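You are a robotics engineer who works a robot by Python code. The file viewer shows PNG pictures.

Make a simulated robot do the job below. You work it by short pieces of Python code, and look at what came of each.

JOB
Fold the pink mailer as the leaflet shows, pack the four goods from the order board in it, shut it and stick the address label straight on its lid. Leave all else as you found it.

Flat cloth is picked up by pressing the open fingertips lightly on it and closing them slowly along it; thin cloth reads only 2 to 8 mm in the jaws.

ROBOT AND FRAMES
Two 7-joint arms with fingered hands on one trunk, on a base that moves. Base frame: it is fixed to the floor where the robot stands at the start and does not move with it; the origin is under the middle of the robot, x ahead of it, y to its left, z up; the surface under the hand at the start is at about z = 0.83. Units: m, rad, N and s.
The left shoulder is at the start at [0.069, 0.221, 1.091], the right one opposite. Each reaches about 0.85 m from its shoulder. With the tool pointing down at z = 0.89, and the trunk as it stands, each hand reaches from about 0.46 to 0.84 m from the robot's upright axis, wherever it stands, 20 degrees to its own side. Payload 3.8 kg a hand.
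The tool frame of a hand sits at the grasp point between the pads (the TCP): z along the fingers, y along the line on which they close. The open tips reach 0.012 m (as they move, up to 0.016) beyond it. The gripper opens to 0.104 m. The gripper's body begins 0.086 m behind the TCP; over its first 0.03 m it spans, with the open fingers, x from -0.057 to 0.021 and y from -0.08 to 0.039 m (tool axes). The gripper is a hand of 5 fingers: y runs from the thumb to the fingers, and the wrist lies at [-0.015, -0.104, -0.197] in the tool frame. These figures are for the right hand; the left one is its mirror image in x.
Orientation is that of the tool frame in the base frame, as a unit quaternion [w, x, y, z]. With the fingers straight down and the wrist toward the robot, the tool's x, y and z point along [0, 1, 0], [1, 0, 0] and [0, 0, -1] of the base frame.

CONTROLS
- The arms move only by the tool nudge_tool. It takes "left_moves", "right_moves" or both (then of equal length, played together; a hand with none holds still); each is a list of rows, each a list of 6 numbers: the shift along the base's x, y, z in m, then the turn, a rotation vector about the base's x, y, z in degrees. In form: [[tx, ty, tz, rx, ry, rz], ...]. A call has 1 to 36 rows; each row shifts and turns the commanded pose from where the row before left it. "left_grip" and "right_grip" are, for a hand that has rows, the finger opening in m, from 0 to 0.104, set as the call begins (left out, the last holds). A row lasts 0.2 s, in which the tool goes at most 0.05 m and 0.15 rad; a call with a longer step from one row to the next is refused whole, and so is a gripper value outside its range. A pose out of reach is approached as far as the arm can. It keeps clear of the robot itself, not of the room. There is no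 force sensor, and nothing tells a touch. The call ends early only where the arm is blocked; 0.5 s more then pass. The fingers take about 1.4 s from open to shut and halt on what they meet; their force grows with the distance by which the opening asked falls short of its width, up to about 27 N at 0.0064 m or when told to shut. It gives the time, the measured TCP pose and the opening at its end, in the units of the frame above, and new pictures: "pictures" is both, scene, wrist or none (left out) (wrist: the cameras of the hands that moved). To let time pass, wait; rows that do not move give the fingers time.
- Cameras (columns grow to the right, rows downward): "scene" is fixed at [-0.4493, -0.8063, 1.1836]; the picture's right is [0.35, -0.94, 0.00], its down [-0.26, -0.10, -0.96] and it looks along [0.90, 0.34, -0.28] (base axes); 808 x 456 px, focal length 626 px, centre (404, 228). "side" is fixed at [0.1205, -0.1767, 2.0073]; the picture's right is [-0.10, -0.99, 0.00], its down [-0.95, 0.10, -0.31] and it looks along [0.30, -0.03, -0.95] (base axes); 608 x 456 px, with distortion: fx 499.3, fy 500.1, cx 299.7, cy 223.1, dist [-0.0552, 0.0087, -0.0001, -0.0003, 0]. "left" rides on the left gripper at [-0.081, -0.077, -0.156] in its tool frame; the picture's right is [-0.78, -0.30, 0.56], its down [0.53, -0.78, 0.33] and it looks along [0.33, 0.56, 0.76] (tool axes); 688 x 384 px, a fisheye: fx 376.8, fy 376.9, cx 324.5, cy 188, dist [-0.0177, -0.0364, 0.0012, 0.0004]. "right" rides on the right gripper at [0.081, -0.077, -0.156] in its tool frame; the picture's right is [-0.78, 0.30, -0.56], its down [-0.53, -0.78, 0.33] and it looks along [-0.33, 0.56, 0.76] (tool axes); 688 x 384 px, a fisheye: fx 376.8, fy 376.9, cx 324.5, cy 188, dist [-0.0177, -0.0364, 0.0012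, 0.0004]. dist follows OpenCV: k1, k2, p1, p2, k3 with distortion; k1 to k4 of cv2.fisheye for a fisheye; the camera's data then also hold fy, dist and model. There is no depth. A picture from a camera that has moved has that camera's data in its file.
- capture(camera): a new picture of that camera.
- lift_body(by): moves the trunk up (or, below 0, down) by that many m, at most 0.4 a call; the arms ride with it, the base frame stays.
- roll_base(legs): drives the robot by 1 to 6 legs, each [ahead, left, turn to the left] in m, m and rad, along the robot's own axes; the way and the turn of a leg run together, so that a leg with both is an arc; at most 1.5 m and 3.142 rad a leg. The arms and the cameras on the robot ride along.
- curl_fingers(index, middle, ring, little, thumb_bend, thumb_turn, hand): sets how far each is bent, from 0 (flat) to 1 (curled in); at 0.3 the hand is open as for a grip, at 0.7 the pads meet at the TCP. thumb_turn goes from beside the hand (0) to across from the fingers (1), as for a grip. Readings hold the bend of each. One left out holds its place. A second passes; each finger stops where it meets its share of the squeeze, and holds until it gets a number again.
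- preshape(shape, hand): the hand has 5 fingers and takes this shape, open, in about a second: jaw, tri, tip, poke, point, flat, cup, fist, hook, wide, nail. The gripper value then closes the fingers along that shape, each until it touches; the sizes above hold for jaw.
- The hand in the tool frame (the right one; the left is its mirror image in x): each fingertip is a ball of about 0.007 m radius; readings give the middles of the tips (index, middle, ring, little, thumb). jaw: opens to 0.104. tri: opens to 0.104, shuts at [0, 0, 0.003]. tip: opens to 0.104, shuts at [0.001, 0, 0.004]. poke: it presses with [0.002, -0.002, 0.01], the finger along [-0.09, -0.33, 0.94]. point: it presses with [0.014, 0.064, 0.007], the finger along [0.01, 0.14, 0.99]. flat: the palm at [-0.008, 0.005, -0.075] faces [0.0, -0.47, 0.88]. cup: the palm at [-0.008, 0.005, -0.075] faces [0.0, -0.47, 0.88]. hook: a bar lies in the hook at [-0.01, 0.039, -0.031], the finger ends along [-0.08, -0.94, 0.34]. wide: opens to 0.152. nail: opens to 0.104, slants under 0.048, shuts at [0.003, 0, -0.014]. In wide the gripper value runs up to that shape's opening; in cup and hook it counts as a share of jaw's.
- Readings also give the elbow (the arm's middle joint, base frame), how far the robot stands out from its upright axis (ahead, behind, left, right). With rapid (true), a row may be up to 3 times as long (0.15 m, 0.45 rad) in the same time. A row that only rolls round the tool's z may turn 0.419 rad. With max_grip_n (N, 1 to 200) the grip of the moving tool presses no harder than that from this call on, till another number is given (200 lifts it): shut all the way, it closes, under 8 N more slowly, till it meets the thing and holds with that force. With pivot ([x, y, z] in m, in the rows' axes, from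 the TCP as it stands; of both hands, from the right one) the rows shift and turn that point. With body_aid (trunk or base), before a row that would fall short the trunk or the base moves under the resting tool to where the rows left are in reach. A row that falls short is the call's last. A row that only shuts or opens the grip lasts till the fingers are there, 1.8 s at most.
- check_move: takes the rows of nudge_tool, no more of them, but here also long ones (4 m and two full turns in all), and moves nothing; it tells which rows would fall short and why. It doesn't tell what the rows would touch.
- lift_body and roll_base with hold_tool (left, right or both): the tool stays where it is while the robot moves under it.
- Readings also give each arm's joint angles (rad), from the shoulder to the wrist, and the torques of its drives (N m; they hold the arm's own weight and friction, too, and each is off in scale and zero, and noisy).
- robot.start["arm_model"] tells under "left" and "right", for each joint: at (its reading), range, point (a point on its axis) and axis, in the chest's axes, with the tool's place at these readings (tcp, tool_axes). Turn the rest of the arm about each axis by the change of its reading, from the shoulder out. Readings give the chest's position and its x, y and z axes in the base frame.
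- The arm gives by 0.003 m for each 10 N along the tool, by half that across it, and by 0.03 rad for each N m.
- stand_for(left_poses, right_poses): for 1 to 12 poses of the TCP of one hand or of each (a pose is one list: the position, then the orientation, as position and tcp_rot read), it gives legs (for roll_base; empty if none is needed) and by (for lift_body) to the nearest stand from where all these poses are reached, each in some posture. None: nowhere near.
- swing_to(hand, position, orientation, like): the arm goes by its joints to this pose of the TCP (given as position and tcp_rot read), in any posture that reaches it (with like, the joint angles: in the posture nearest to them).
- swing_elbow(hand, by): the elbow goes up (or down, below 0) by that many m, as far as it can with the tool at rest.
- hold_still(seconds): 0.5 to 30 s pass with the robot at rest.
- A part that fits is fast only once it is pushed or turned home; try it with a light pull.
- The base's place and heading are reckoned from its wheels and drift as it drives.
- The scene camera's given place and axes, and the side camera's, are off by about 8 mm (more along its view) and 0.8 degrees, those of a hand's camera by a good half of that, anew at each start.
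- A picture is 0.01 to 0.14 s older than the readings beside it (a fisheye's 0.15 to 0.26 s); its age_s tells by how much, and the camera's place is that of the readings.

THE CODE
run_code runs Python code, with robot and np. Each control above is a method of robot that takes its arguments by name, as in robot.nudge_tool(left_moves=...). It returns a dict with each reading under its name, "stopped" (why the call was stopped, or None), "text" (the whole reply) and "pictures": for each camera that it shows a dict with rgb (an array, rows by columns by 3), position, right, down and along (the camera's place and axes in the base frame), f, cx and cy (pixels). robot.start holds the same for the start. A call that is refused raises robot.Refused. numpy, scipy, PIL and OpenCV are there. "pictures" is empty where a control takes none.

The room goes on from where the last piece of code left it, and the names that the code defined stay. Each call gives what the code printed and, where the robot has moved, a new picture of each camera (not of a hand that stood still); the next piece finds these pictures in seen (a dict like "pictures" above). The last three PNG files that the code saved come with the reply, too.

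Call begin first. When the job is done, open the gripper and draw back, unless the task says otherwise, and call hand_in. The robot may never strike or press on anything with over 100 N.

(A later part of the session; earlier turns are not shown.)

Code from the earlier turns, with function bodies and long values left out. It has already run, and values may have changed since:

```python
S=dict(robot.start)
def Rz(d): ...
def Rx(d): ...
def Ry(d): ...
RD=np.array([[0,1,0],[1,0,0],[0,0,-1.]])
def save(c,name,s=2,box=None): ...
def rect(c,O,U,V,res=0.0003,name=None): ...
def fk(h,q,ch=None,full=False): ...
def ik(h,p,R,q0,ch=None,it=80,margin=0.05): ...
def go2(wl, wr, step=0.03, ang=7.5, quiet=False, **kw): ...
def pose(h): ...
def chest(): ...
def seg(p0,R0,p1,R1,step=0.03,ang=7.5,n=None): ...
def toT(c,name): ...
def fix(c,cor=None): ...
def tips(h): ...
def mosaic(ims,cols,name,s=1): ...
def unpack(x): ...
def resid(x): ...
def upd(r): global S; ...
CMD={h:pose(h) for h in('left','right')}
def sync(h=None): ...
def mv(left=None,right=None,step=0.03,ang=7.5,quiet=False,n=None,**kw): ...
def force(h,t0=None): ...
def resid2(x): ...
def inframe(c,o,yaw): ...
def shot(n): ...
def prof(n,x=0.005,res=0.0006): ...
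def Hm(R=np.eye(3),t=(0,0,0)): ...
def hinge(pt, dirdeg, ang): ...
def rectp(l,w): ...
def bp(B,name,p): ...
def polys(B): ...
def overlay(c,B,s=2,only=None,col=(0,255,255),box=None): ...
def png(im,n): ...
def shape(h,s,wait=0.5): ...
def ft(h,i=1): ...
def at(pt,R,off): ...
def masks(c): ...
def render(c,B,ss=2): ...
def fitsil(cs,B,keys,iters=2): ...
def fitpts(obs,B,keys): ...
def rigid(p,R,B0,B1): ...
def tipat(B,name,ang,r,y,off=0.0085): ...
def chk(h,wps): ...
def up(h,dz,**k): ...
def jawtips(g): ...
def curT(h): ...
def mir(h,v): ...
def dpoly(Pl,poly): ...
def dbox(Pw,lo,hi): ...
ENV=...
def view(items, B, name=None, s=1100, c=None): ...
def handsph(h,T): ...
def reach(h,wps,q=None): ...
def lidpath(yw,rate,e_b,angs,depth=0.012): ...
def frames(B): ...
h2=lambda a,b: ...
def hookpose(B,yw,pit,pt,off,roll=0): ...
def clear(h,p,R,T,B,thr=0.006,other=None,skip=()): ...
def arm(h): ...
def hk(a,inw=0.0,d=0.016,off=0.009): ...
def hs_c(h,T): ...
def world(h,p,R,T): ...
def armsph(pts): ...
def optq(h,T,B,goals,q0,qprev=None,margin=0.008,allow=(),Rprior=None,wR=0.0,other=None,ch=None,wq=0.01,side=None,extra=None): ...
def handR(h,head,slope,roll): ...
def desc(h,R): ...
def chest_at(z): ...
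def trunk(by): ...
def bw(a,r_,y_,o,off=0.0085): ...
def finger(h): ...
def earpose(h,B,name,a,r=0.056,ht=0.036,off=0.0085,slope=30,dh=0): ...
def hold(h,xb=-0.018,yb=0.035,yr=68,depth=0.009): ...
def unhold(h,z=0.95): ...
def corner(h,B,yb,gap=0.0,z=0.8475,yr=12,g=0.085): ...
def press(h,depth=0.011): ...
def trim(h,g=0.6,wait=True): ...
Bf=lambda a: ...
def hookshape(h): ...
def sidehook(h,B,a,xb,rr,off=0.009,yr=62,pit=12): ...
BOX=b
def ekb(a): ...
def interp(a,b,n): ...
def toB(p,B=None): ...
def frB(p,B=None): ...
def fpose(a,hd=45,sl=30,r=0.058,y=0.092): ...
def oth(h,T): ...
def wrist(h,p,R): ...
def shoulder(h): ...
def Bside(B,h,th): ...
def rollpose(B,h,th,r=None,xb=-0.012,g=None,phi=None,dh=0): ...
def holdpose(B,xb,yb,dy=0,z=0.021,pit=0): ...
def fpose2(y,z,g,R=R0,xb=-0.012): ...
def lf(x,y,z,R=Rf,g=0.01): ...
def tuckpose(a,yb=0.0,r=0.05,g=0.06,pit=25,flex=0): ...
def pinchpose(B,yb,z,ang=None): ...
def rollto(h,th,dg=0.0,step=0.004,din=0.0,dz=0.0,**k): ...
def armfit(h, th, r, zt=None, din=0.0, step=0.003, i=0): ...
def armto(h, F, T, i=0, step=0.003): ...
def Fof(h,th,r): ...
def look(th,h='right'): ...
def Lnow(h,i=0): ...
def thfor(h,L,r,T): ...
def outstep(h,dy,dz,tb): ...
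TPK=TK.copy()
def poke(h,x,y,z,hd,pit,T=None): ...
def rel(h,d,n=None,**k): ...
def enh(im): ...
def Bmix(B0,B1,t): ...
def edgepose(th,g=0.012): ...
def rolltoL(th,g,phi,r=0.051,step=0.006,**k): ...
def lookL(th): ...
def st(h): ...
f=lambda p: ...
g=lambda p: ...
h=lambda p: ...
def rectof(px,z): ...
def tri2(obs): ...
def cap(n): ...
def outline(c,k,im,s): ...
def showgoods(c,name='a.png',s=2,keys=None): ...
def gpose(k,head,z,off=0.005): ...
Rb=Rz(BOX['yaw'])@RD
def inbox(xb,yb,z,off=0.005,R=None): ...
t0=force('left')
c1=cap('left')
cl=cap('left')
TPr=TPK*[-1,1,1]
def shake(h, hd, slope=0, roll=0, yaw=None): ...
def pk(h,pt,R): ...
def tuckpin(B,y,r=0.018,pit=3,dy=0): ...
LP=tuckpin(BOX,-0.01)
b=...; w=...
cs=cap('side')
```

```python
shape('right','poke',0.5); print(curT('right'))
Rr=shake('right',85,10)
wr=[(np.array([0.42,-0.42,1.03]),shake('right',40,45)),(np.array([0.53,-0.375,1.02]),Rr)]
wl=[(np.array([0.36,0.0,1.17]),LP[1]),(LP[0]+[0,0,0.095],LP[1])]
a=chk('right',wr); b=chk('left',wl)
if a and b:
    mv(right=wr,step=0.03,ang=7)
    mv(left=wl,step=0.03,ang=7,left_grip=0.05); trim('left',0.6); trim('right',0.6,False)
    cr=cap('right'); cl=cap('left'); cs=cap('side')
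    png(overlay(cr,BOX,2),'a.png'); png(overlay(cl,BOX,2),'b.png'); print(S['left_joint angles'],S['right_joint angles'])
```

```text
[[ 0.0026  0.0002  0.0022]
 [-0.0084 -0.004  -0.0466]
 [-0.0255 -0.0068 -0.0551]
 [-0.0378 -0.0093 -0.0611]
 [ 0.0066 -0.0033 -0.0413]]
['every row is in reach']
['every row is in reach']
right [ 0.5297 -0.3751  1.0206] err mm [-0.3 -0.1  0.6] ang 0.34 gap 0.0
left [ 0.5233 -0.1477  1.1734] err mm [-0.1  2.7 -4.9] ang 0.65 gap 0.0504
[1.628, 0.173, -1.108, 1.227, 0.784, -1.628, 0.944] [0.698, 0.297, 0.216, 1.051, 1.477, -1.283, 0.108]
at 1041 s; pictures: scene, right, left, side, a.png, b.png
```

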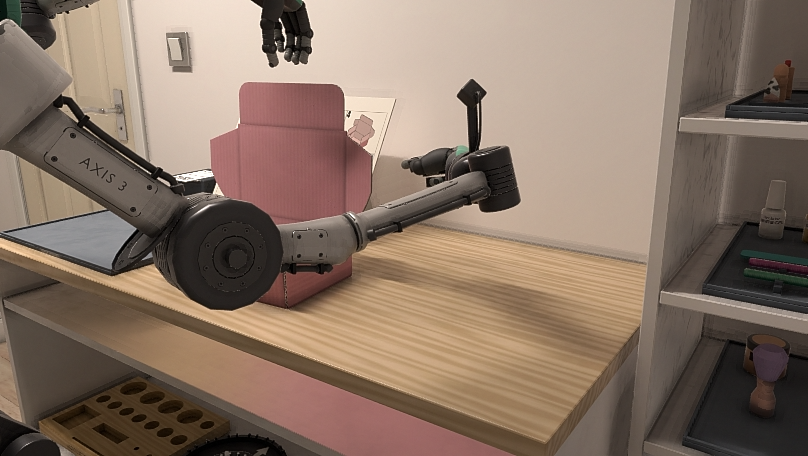

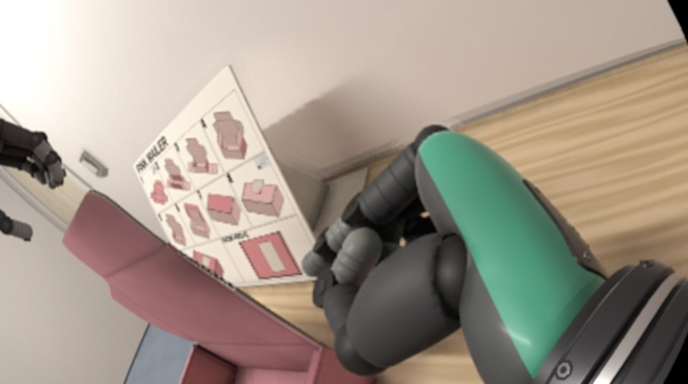

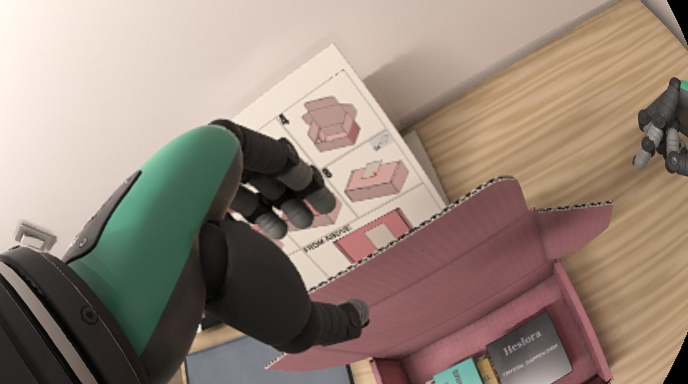

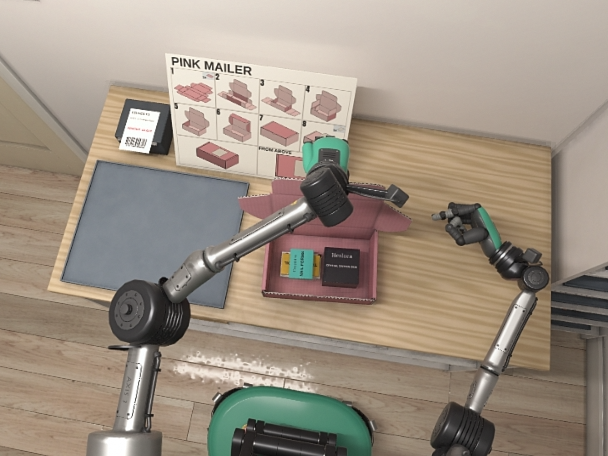

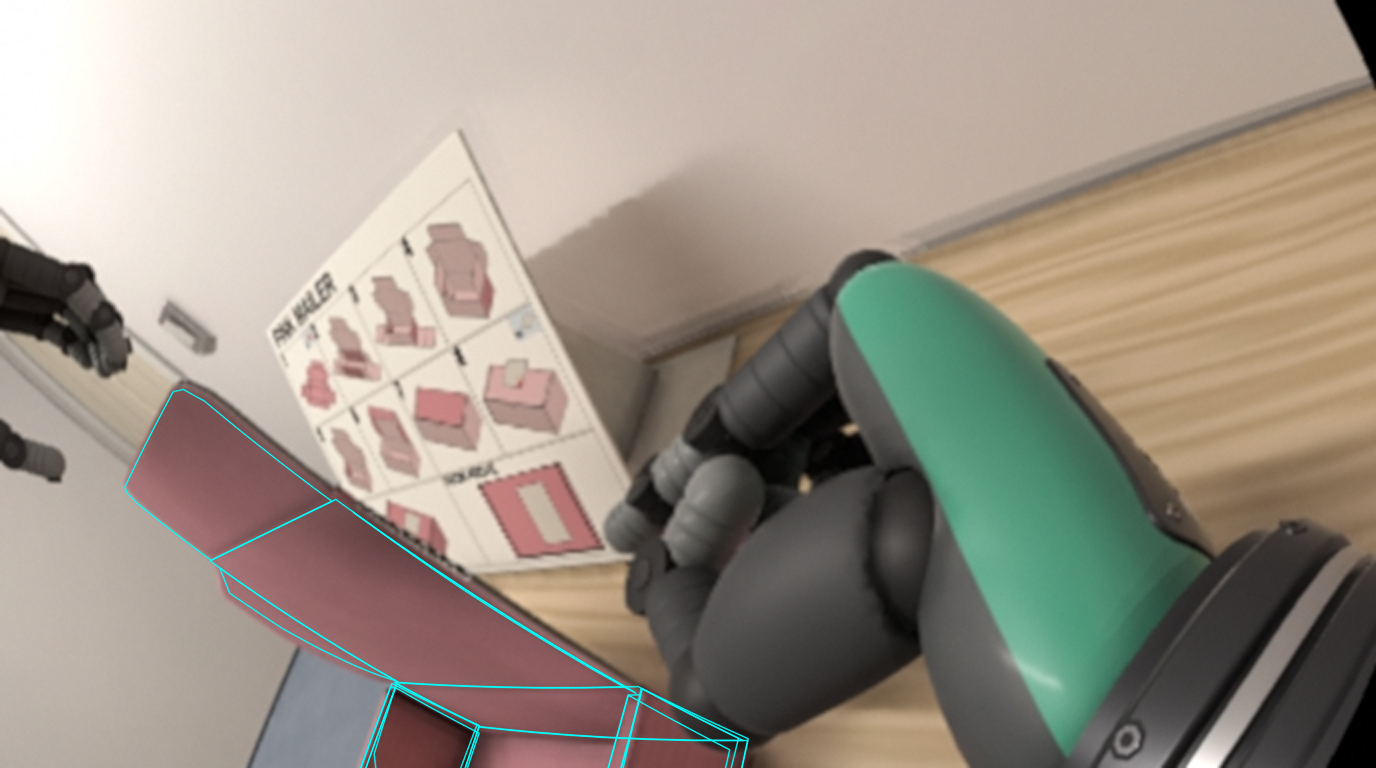

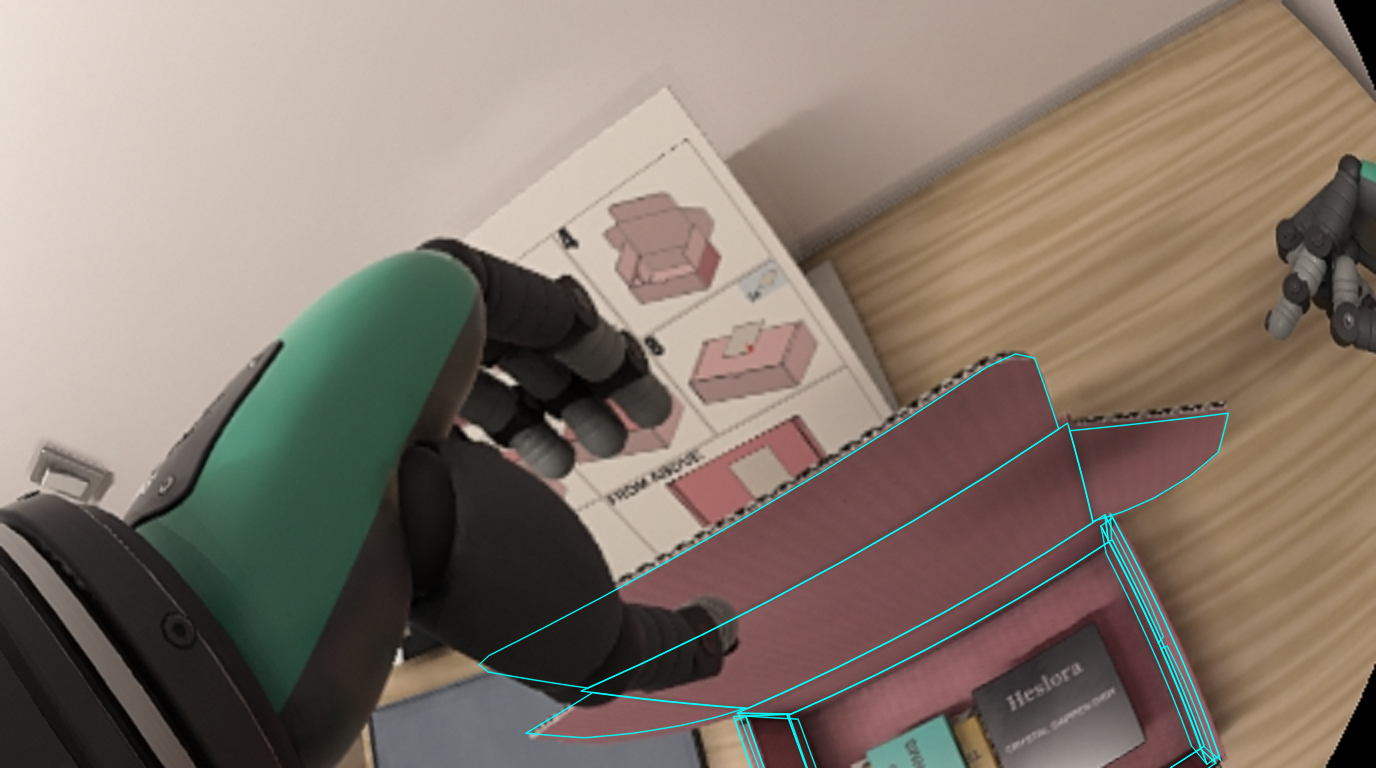

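```python
BOX['x']+=0.002; BOX['lid']=-1.2
LP=tuckpin(BOX,-0.012,r=0.02)
mv(left=[LP],step=0.015); trim('left',0.6)
r=upd(robot.nudge_tool(left_moves=[[0]*6]*4,left_grip=0.02,max_grip_n=20)); tl0=force('left')
r=upd(robot.nudge_tool(left_moves=[[0]*6]*5,left_grip=0.0,max_grip_n=20)); print(S['left_finger_gap'],S['left_bend'],force('left',tl0).round(1))
for i in range(2):
    rel('left',[0,0,-0.002]); print(pose('left')[0],force('left',tl0).round(1))
cr=cap('right'); cl=cap('left')
png(overlay(cr,BOX,2),'a.png'); png(overlay(cl,BOX,2),'b.png')
```

```text
left [ 0.5267 -0.1547  1.0845] err mm [ 0.4 -2.3 -0.8] ang 0.29 gap 0.0504
0.0001 [0.7, 0.71, 0.71, 0.71, 0.69, 1.0] [ 0.9 -1.5 -2.1]
[ 0.5263 -0.1538  1.0841] [-1.  -0.   2.8]
[ 0.5263 -0.1543  1.0839] [-1.1  0.6  5.6]
at 1049 s; pictures: scene, left, side, a.png, b.png
```

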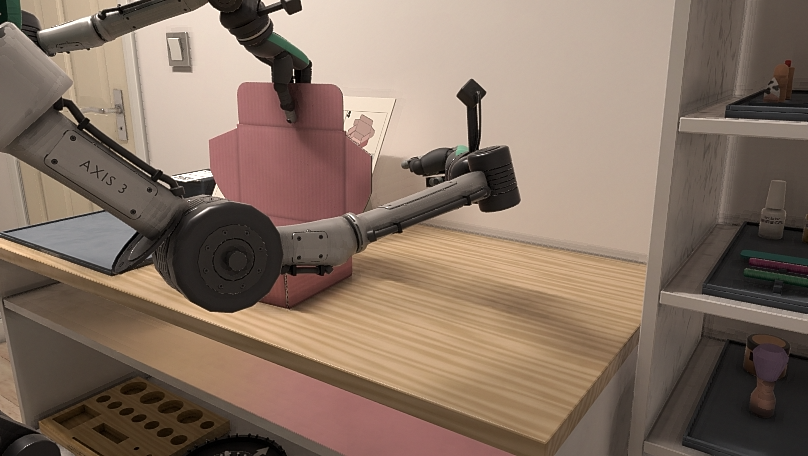

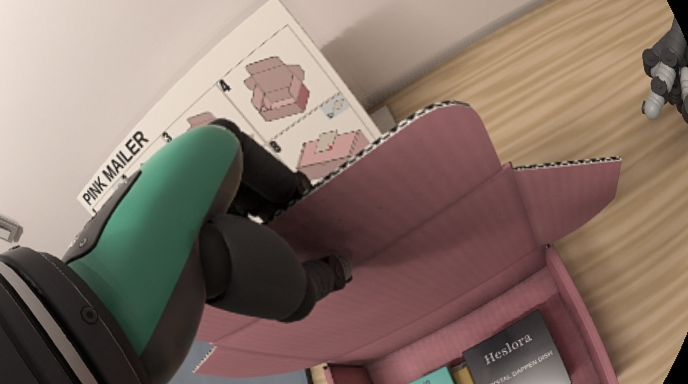

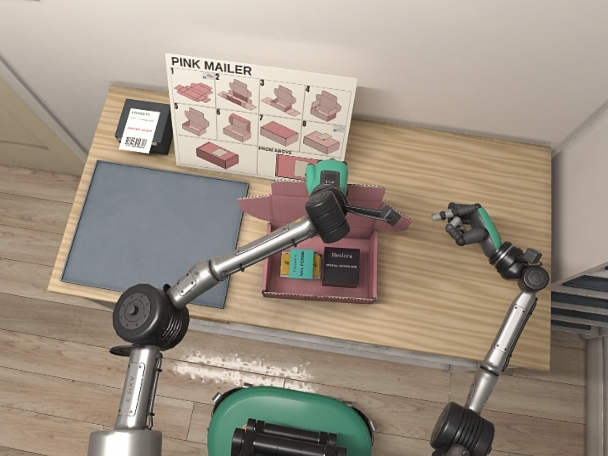

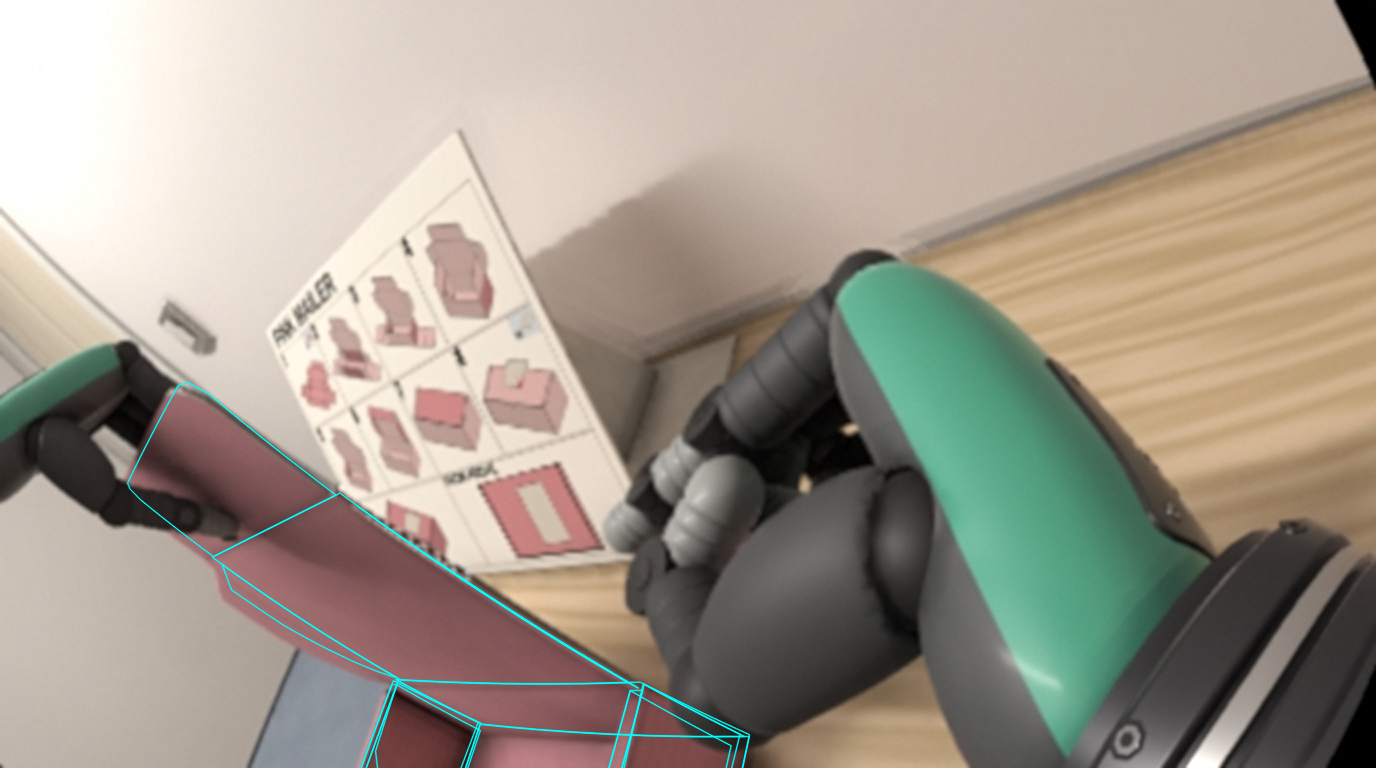

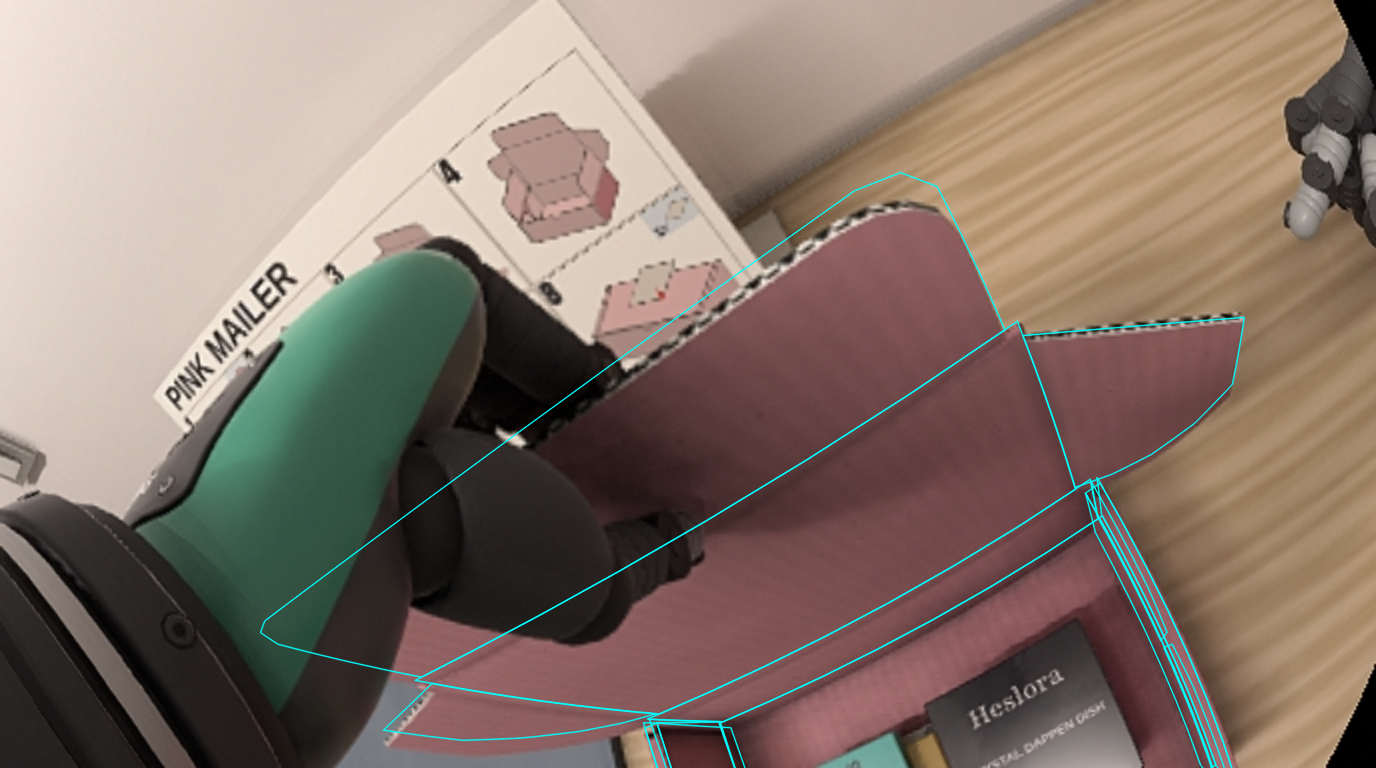

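```python
rel('left',[0,0,-0.0015]); print(pose('left')[0],force('left',tl0).round(1))
TPr=curT('right').copy()
def wingw(h,ang,B=None,r=0.05,y=0.106,hd=None):
    B=B or BOX; k='wingR' if h=='right' else 'wingL'
    hd=np.interp(ang,[-10,21,45,70,98,130],[98,87,80,70,60,60]) if hd is None else hd
    return pk(h,tipat(B,k,ang,r,y if h=='right' else -y),shake(h,hd,10))
w0=wingw('right',8,hd=87)
mv(right=[w0],step=0.015); trim('right',0.6); tr0=force('right')
mv(right=[wingw('right',a) for a in (21,30,40,50,60)],step=0.005,ang=3); print(force('right',tr0).round(1),force('left',tl0).round(1))
cr=cap('right'); cl=cap('left'); b=dict(BOX,wingR=60)
png(overlay(cr,b,2),'a.png'); png(overlay(cl,b,2),'b.png')
```

```text
[ 0.5254 -0.1548  1.0846] [ 0.6 -0.7  6.6]
right [ 0.5376 -0.3078  1.0159] err mm [2.9 0.8 1.8] ang 0.45 gap 0.0
right [ 0.4915 -0.2932  1.0161] err mm [-1.  -0.3  0.1] ang 0.6 gap 0.0
[ 6.2 -0.6  1.3] [-0.7 -0.8  6.7]
at 1054 s; pictures: scene, right, side, a.png, b.png
```

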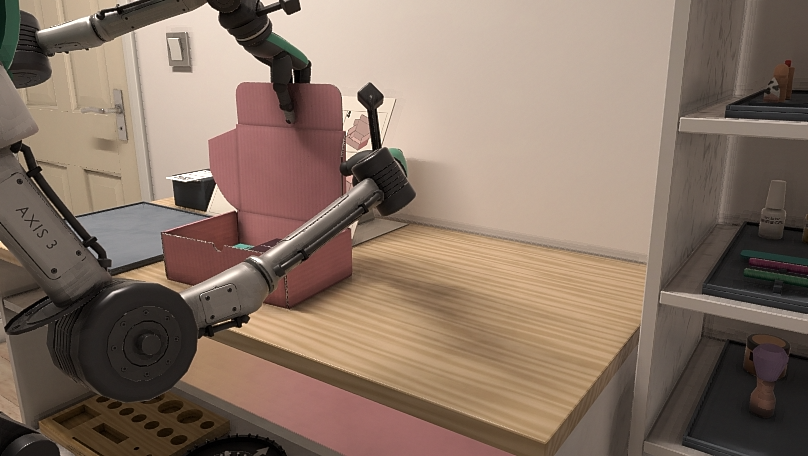

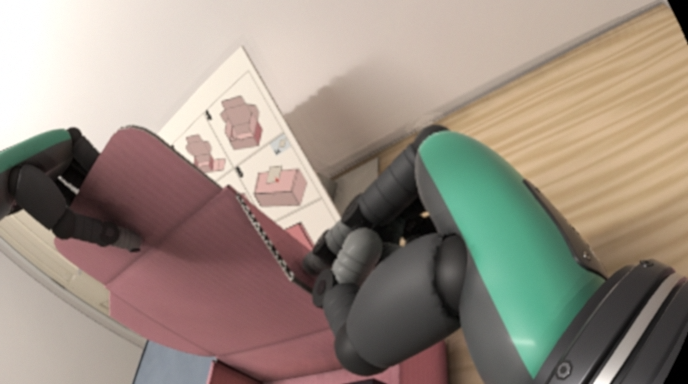

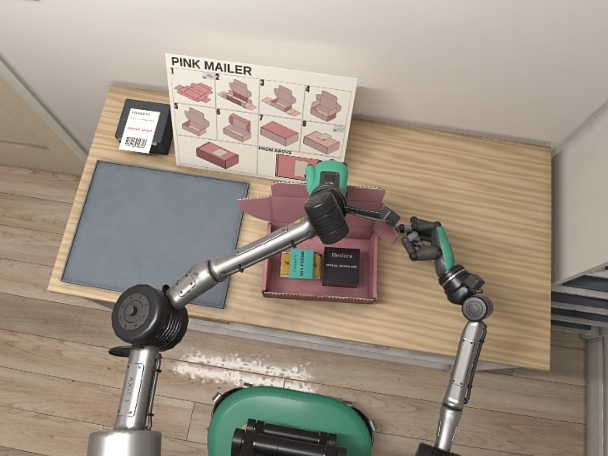

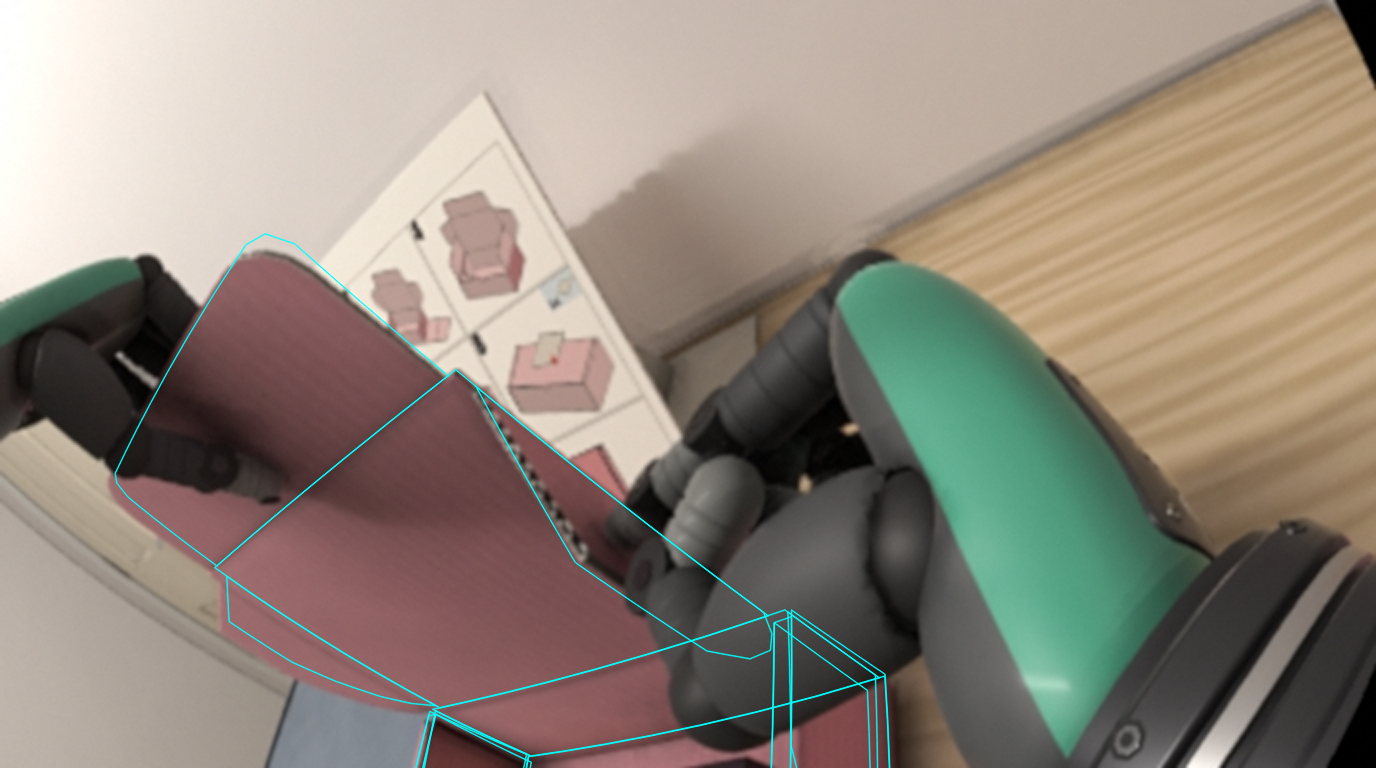

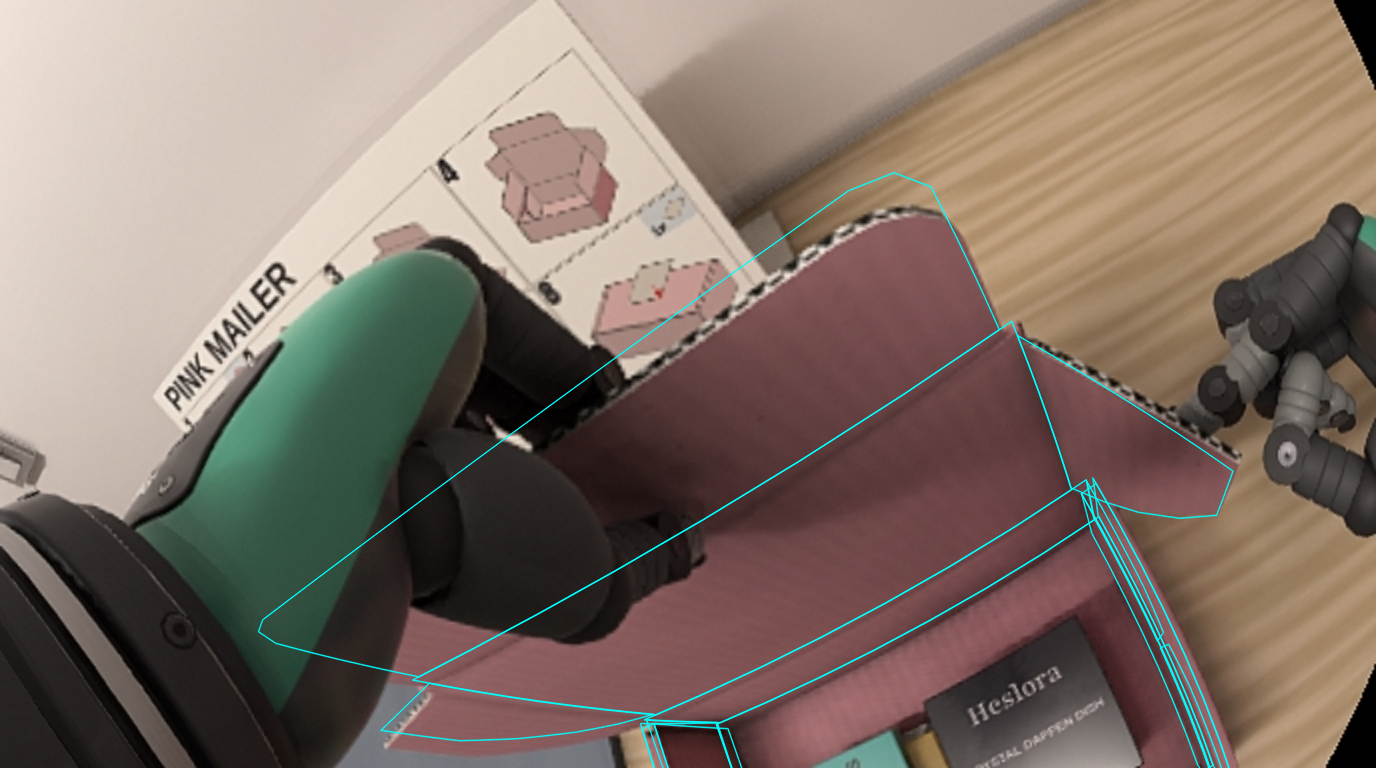

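```python
mv(right=[wingw('right',a) for a in (70,80,90,98,103)],step=0.005,ang=3); print(force('right',tr0).round(1),force('left',tl0).round(1))
cr=cap('right'); c1=cap('left'); b=dict(BOX,wingR=100)
png(overlay(c1,b,2),'a.png')
mv(right=[wingw('right',a) for a in (90,75,60,48)],step=0.008,ang=3,quiet=True)
p,R=CMD['right']; mv(right=[(p+[0.0,-0.03,0],R)],quiet=True)
cl=cap('left'); b=dict(BOX,wingR=65); png(overlay(cl,b,2),'b.png')
```

```text
right [ 0.4771 -0.2589  1.0166] err mm [-0.9 -0.8  0. ] ang 0.26 gap 0.0
[13.3  2.1  1.5] [-1.3 -0.2  6.7]
at 1059 s; pictures: scene, right, side, a.png, b.png
```

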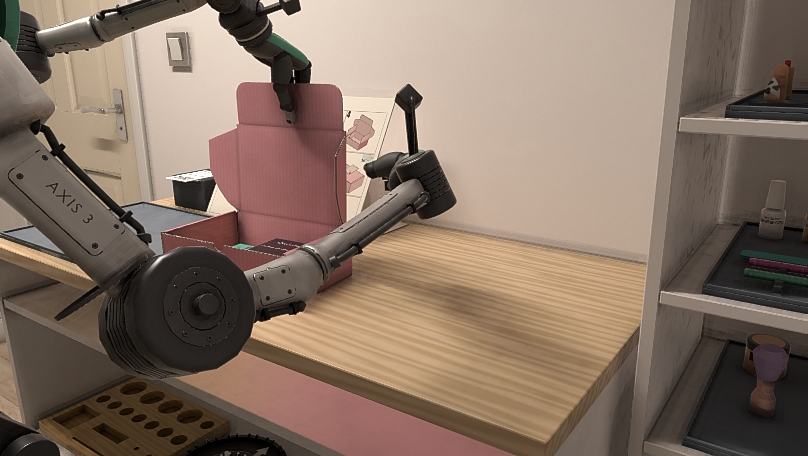

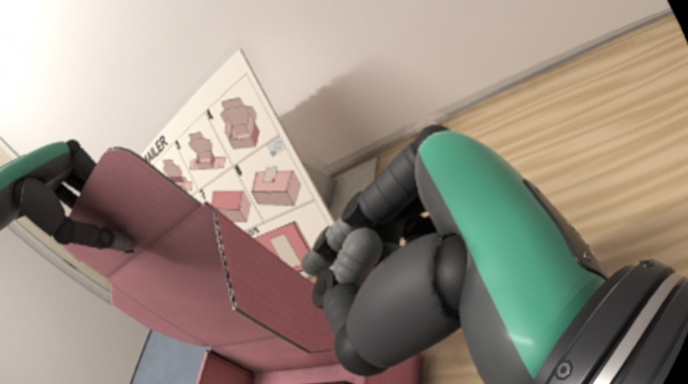

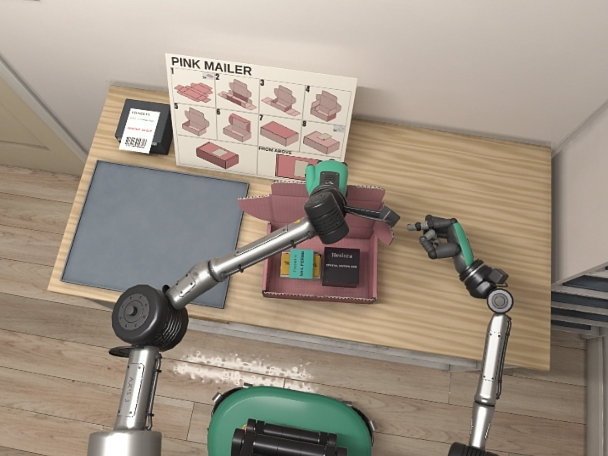

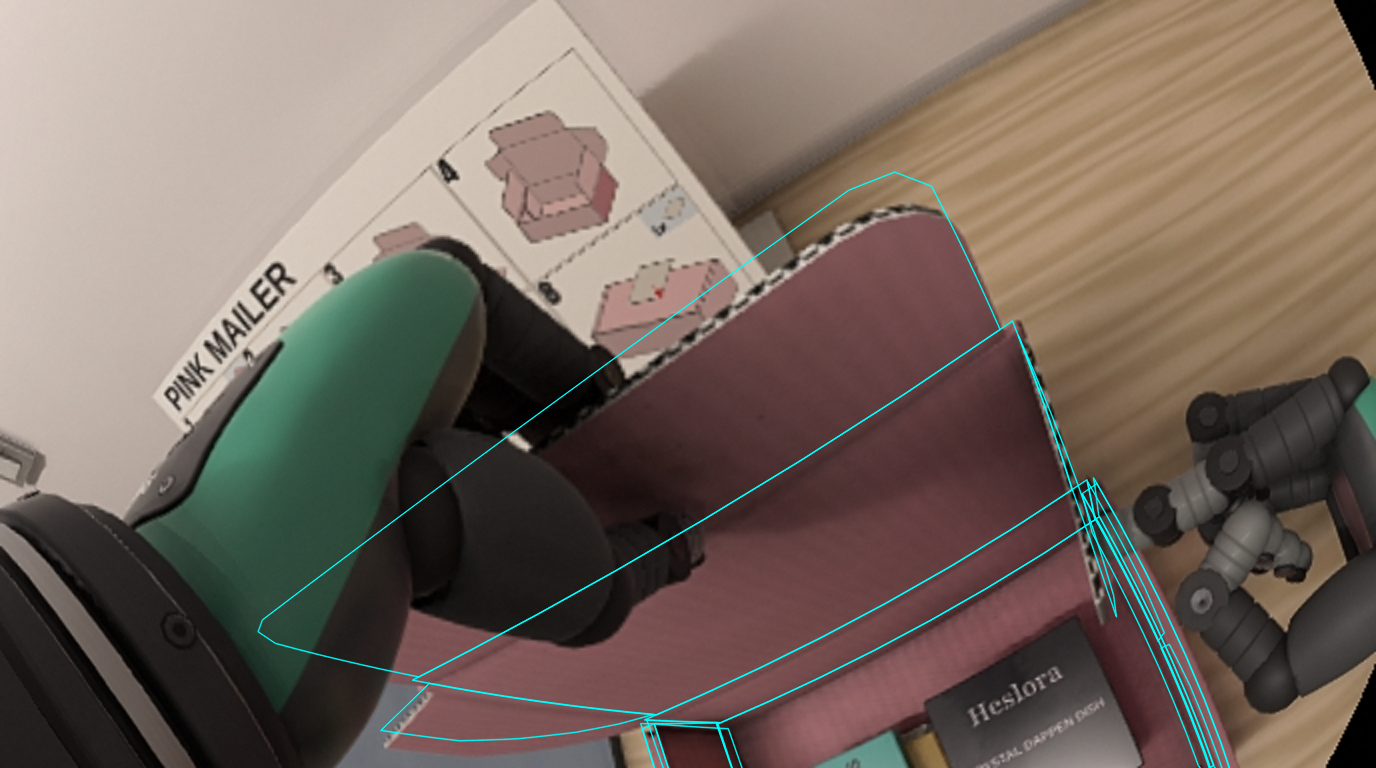

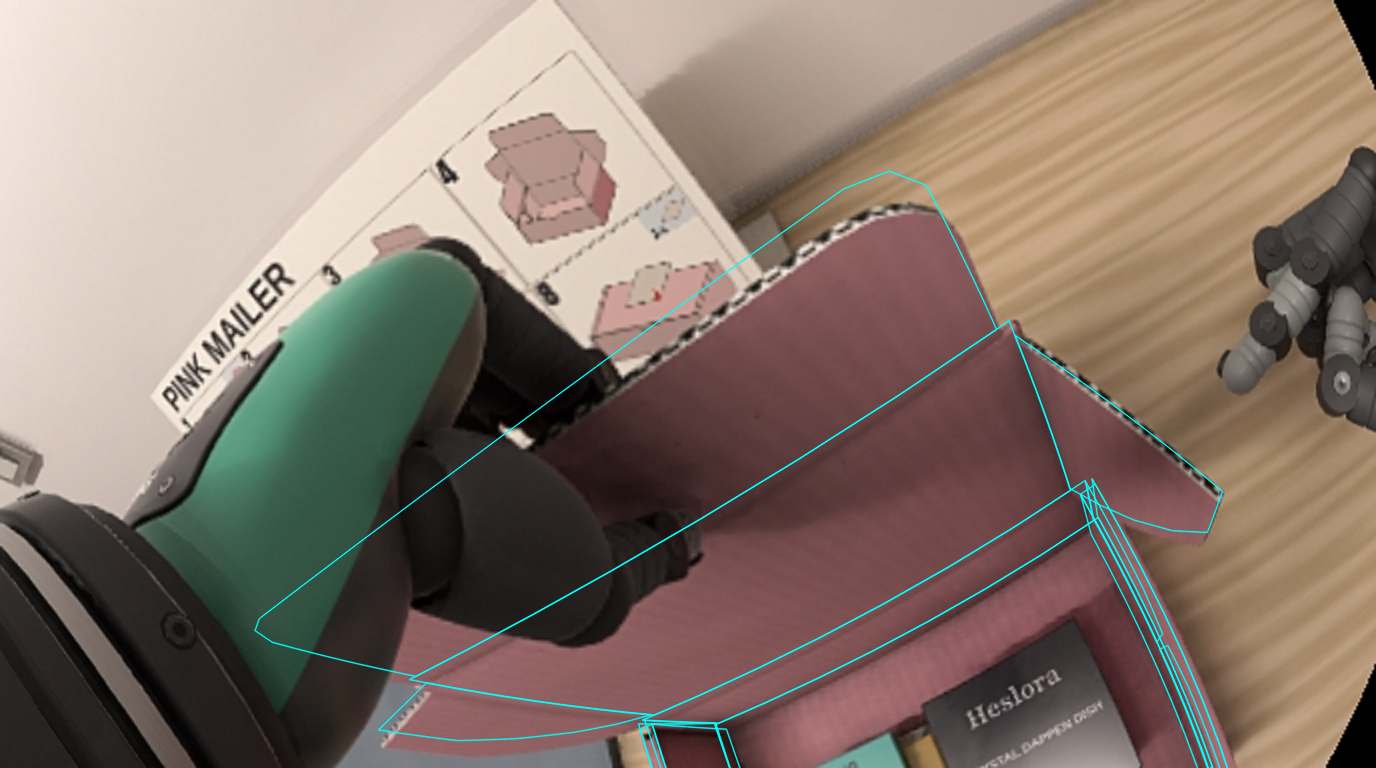

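```python
BOX['wingR']=66
rel('left',[0,0,0.005]); upd(robot.nudge_tool(left_moves=[[0]*6]*4,left_grip=0.05))
p,R=CMD['left']
mv(left=[(p+[0,0,0.095],R),(np.array([0.42,0.08,1.17]),R)],step=0.03,quiet=True)
shape('left','poke',0.3)
wl=[(np.array([0.44,0.13,1.08]),shake('left',45,45)),(np.array([0.525,0.10,1.02]),shake('left',95,10))]
RP=tuckpin(BOX,0.012,r=0.02)
wr=[(np.array([0.46,-0.38,1.10]),shake('right',40,45)),(np.array([0.45,-0.33,1.18]),RP[1])]
a=chk('left',wl); b=chk('right',wr+[(RP[0]+[0,0,0.095],RP[1]),RP])
for ang in (-14,-2,21,45,70,100):
    w=wingw('left',ang); print(ang,w[0],reach('left',[w]),clear('left',*w,TPr,dict(BOX,wingL=max(ang,-1)),thr=0.012))
cs=cap('side')
```

```text
Traceback (most recent call last):
  File "code220", line 5, in <module>
    shape('left','poke',0.3)
    ~~~~~^^^^^^^^^^^^^^^^^^^
  File "code22", line 8, in shape
    if wait: upd(robot.hold_still(seconds=wait))
                 ~~~~~~~~~~~~~~~~^^^^^^^^^^^^^^
Refused: 0.3 is not a number from 0.5 to 30
at 1067 s; pictures: scene, left, side
```

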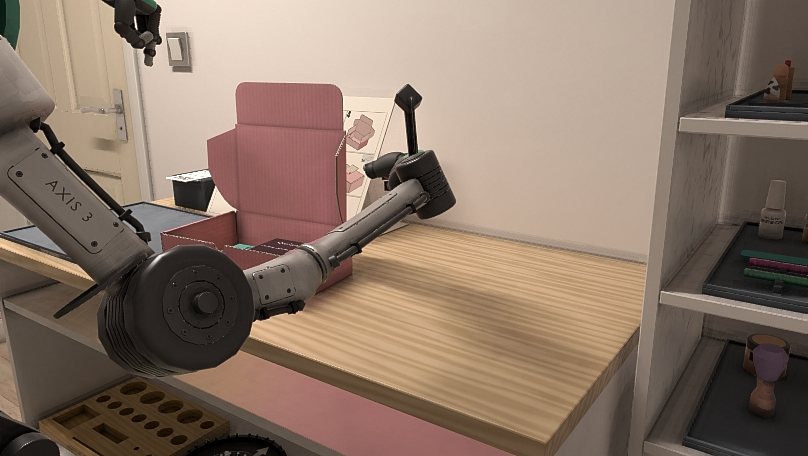

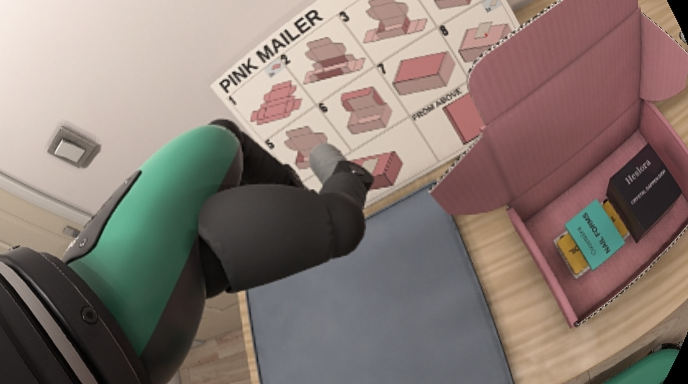

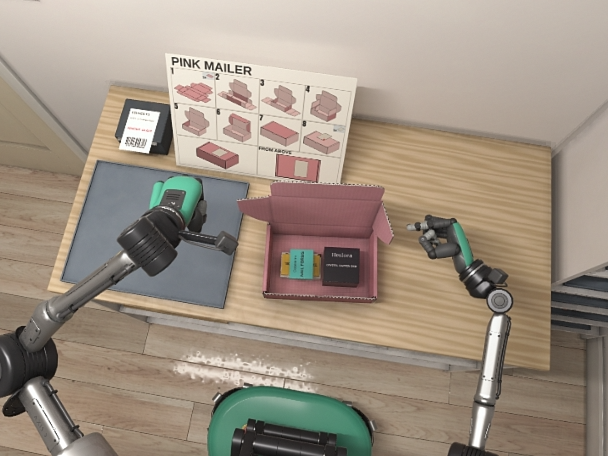

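```python
upd(robot.hold_still(seconds=0.5)); print(curT('left'))
wl=[(np.array([0.44,0.13,1.08]),shake('left',45,45)),(np.array([0.525,0.10,1.02]),shake('left',95,10))]
RP=tuckpin(BOX,0.012,r=0.02)
wr=[(np.array([0.46,-0.38,1.10]),shake('right',40,45)),(np.array([0.45,-0.33,1.18]),RP[1])]
a=chk('left',wl); b=chk('right',wr+[(RP[0]+[0,0,0.095],RP[1]),RP])
for ang in (-14,-2,21,45,70,100):
    w=wingw('left',ang); print(ang,w[0],reach('left',[w]),clear('left',*w,TPr,dict(BOX,wingL=max(ang,-1)),thr=0.012))
cs=cap('side'); cl=cap('left'); cc=cap('scene')
png(overlay(cs,BOX,4,box=(220,150,440,330)),'a.png'); png(overlay(cl,BOX,2),'b.png')
```

```text
[[ 0.0023  0.0003  0.0029]
 [-0.0098 -0.004  -0.0471]
 [-0.0243 -0.0069 -0.0548]
 [-0.036  -0.0091 -0.0611]
 [ 0.0064 -0.0034 -0.0404]]
['every row is in reach']
['every row is in reach']
-14 [0.5312 0.0256 1.0134] ([0], array([ 0.75,  0.63, -0.51,  1.1 ,  2.17, -0.9 ,  0.02])) {'index_tip/wingL': 11, 'thumb/wingL': 10}
-2 [0.5207 0.0281 1.0139] ([0], array([ 0.67,  0.69, -0.49,  1.23,  2.16, -0.81,  0.07])) {'index_tip/wingL': 0}
21 [0.5    0.0267 1.0149] ([0], array([ 0.5 ,  0.81, -0.48,  1.51,  2.13, -0.53,  0.2 ])) {'index_tip/wingL': 0}
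45 [0.4808 0.0169 1.0158] ([0], array([ 0.4 ,  0.91, -0.51,  1.72,  1.95, -0.27,  0.44])) {'index_tip/wingL': 0}
70 [ 0.4667 -0.0007  1.0165] ([0], array([ 0.29,  0.91, -0.51,  1.92,  0.37, -0.2 ,  1.99])) {'index_tip/wingL': 1}
100 [ 0.4612 -0.0269  1.0168] ([0], array([ 0.24,  0.78, -0.53,  2.03, -0.2 , -0.47,  2.43])) {'index_tip/wingL': 1}
at 1068 s; pictures: scene, side, a.png, b.png
```

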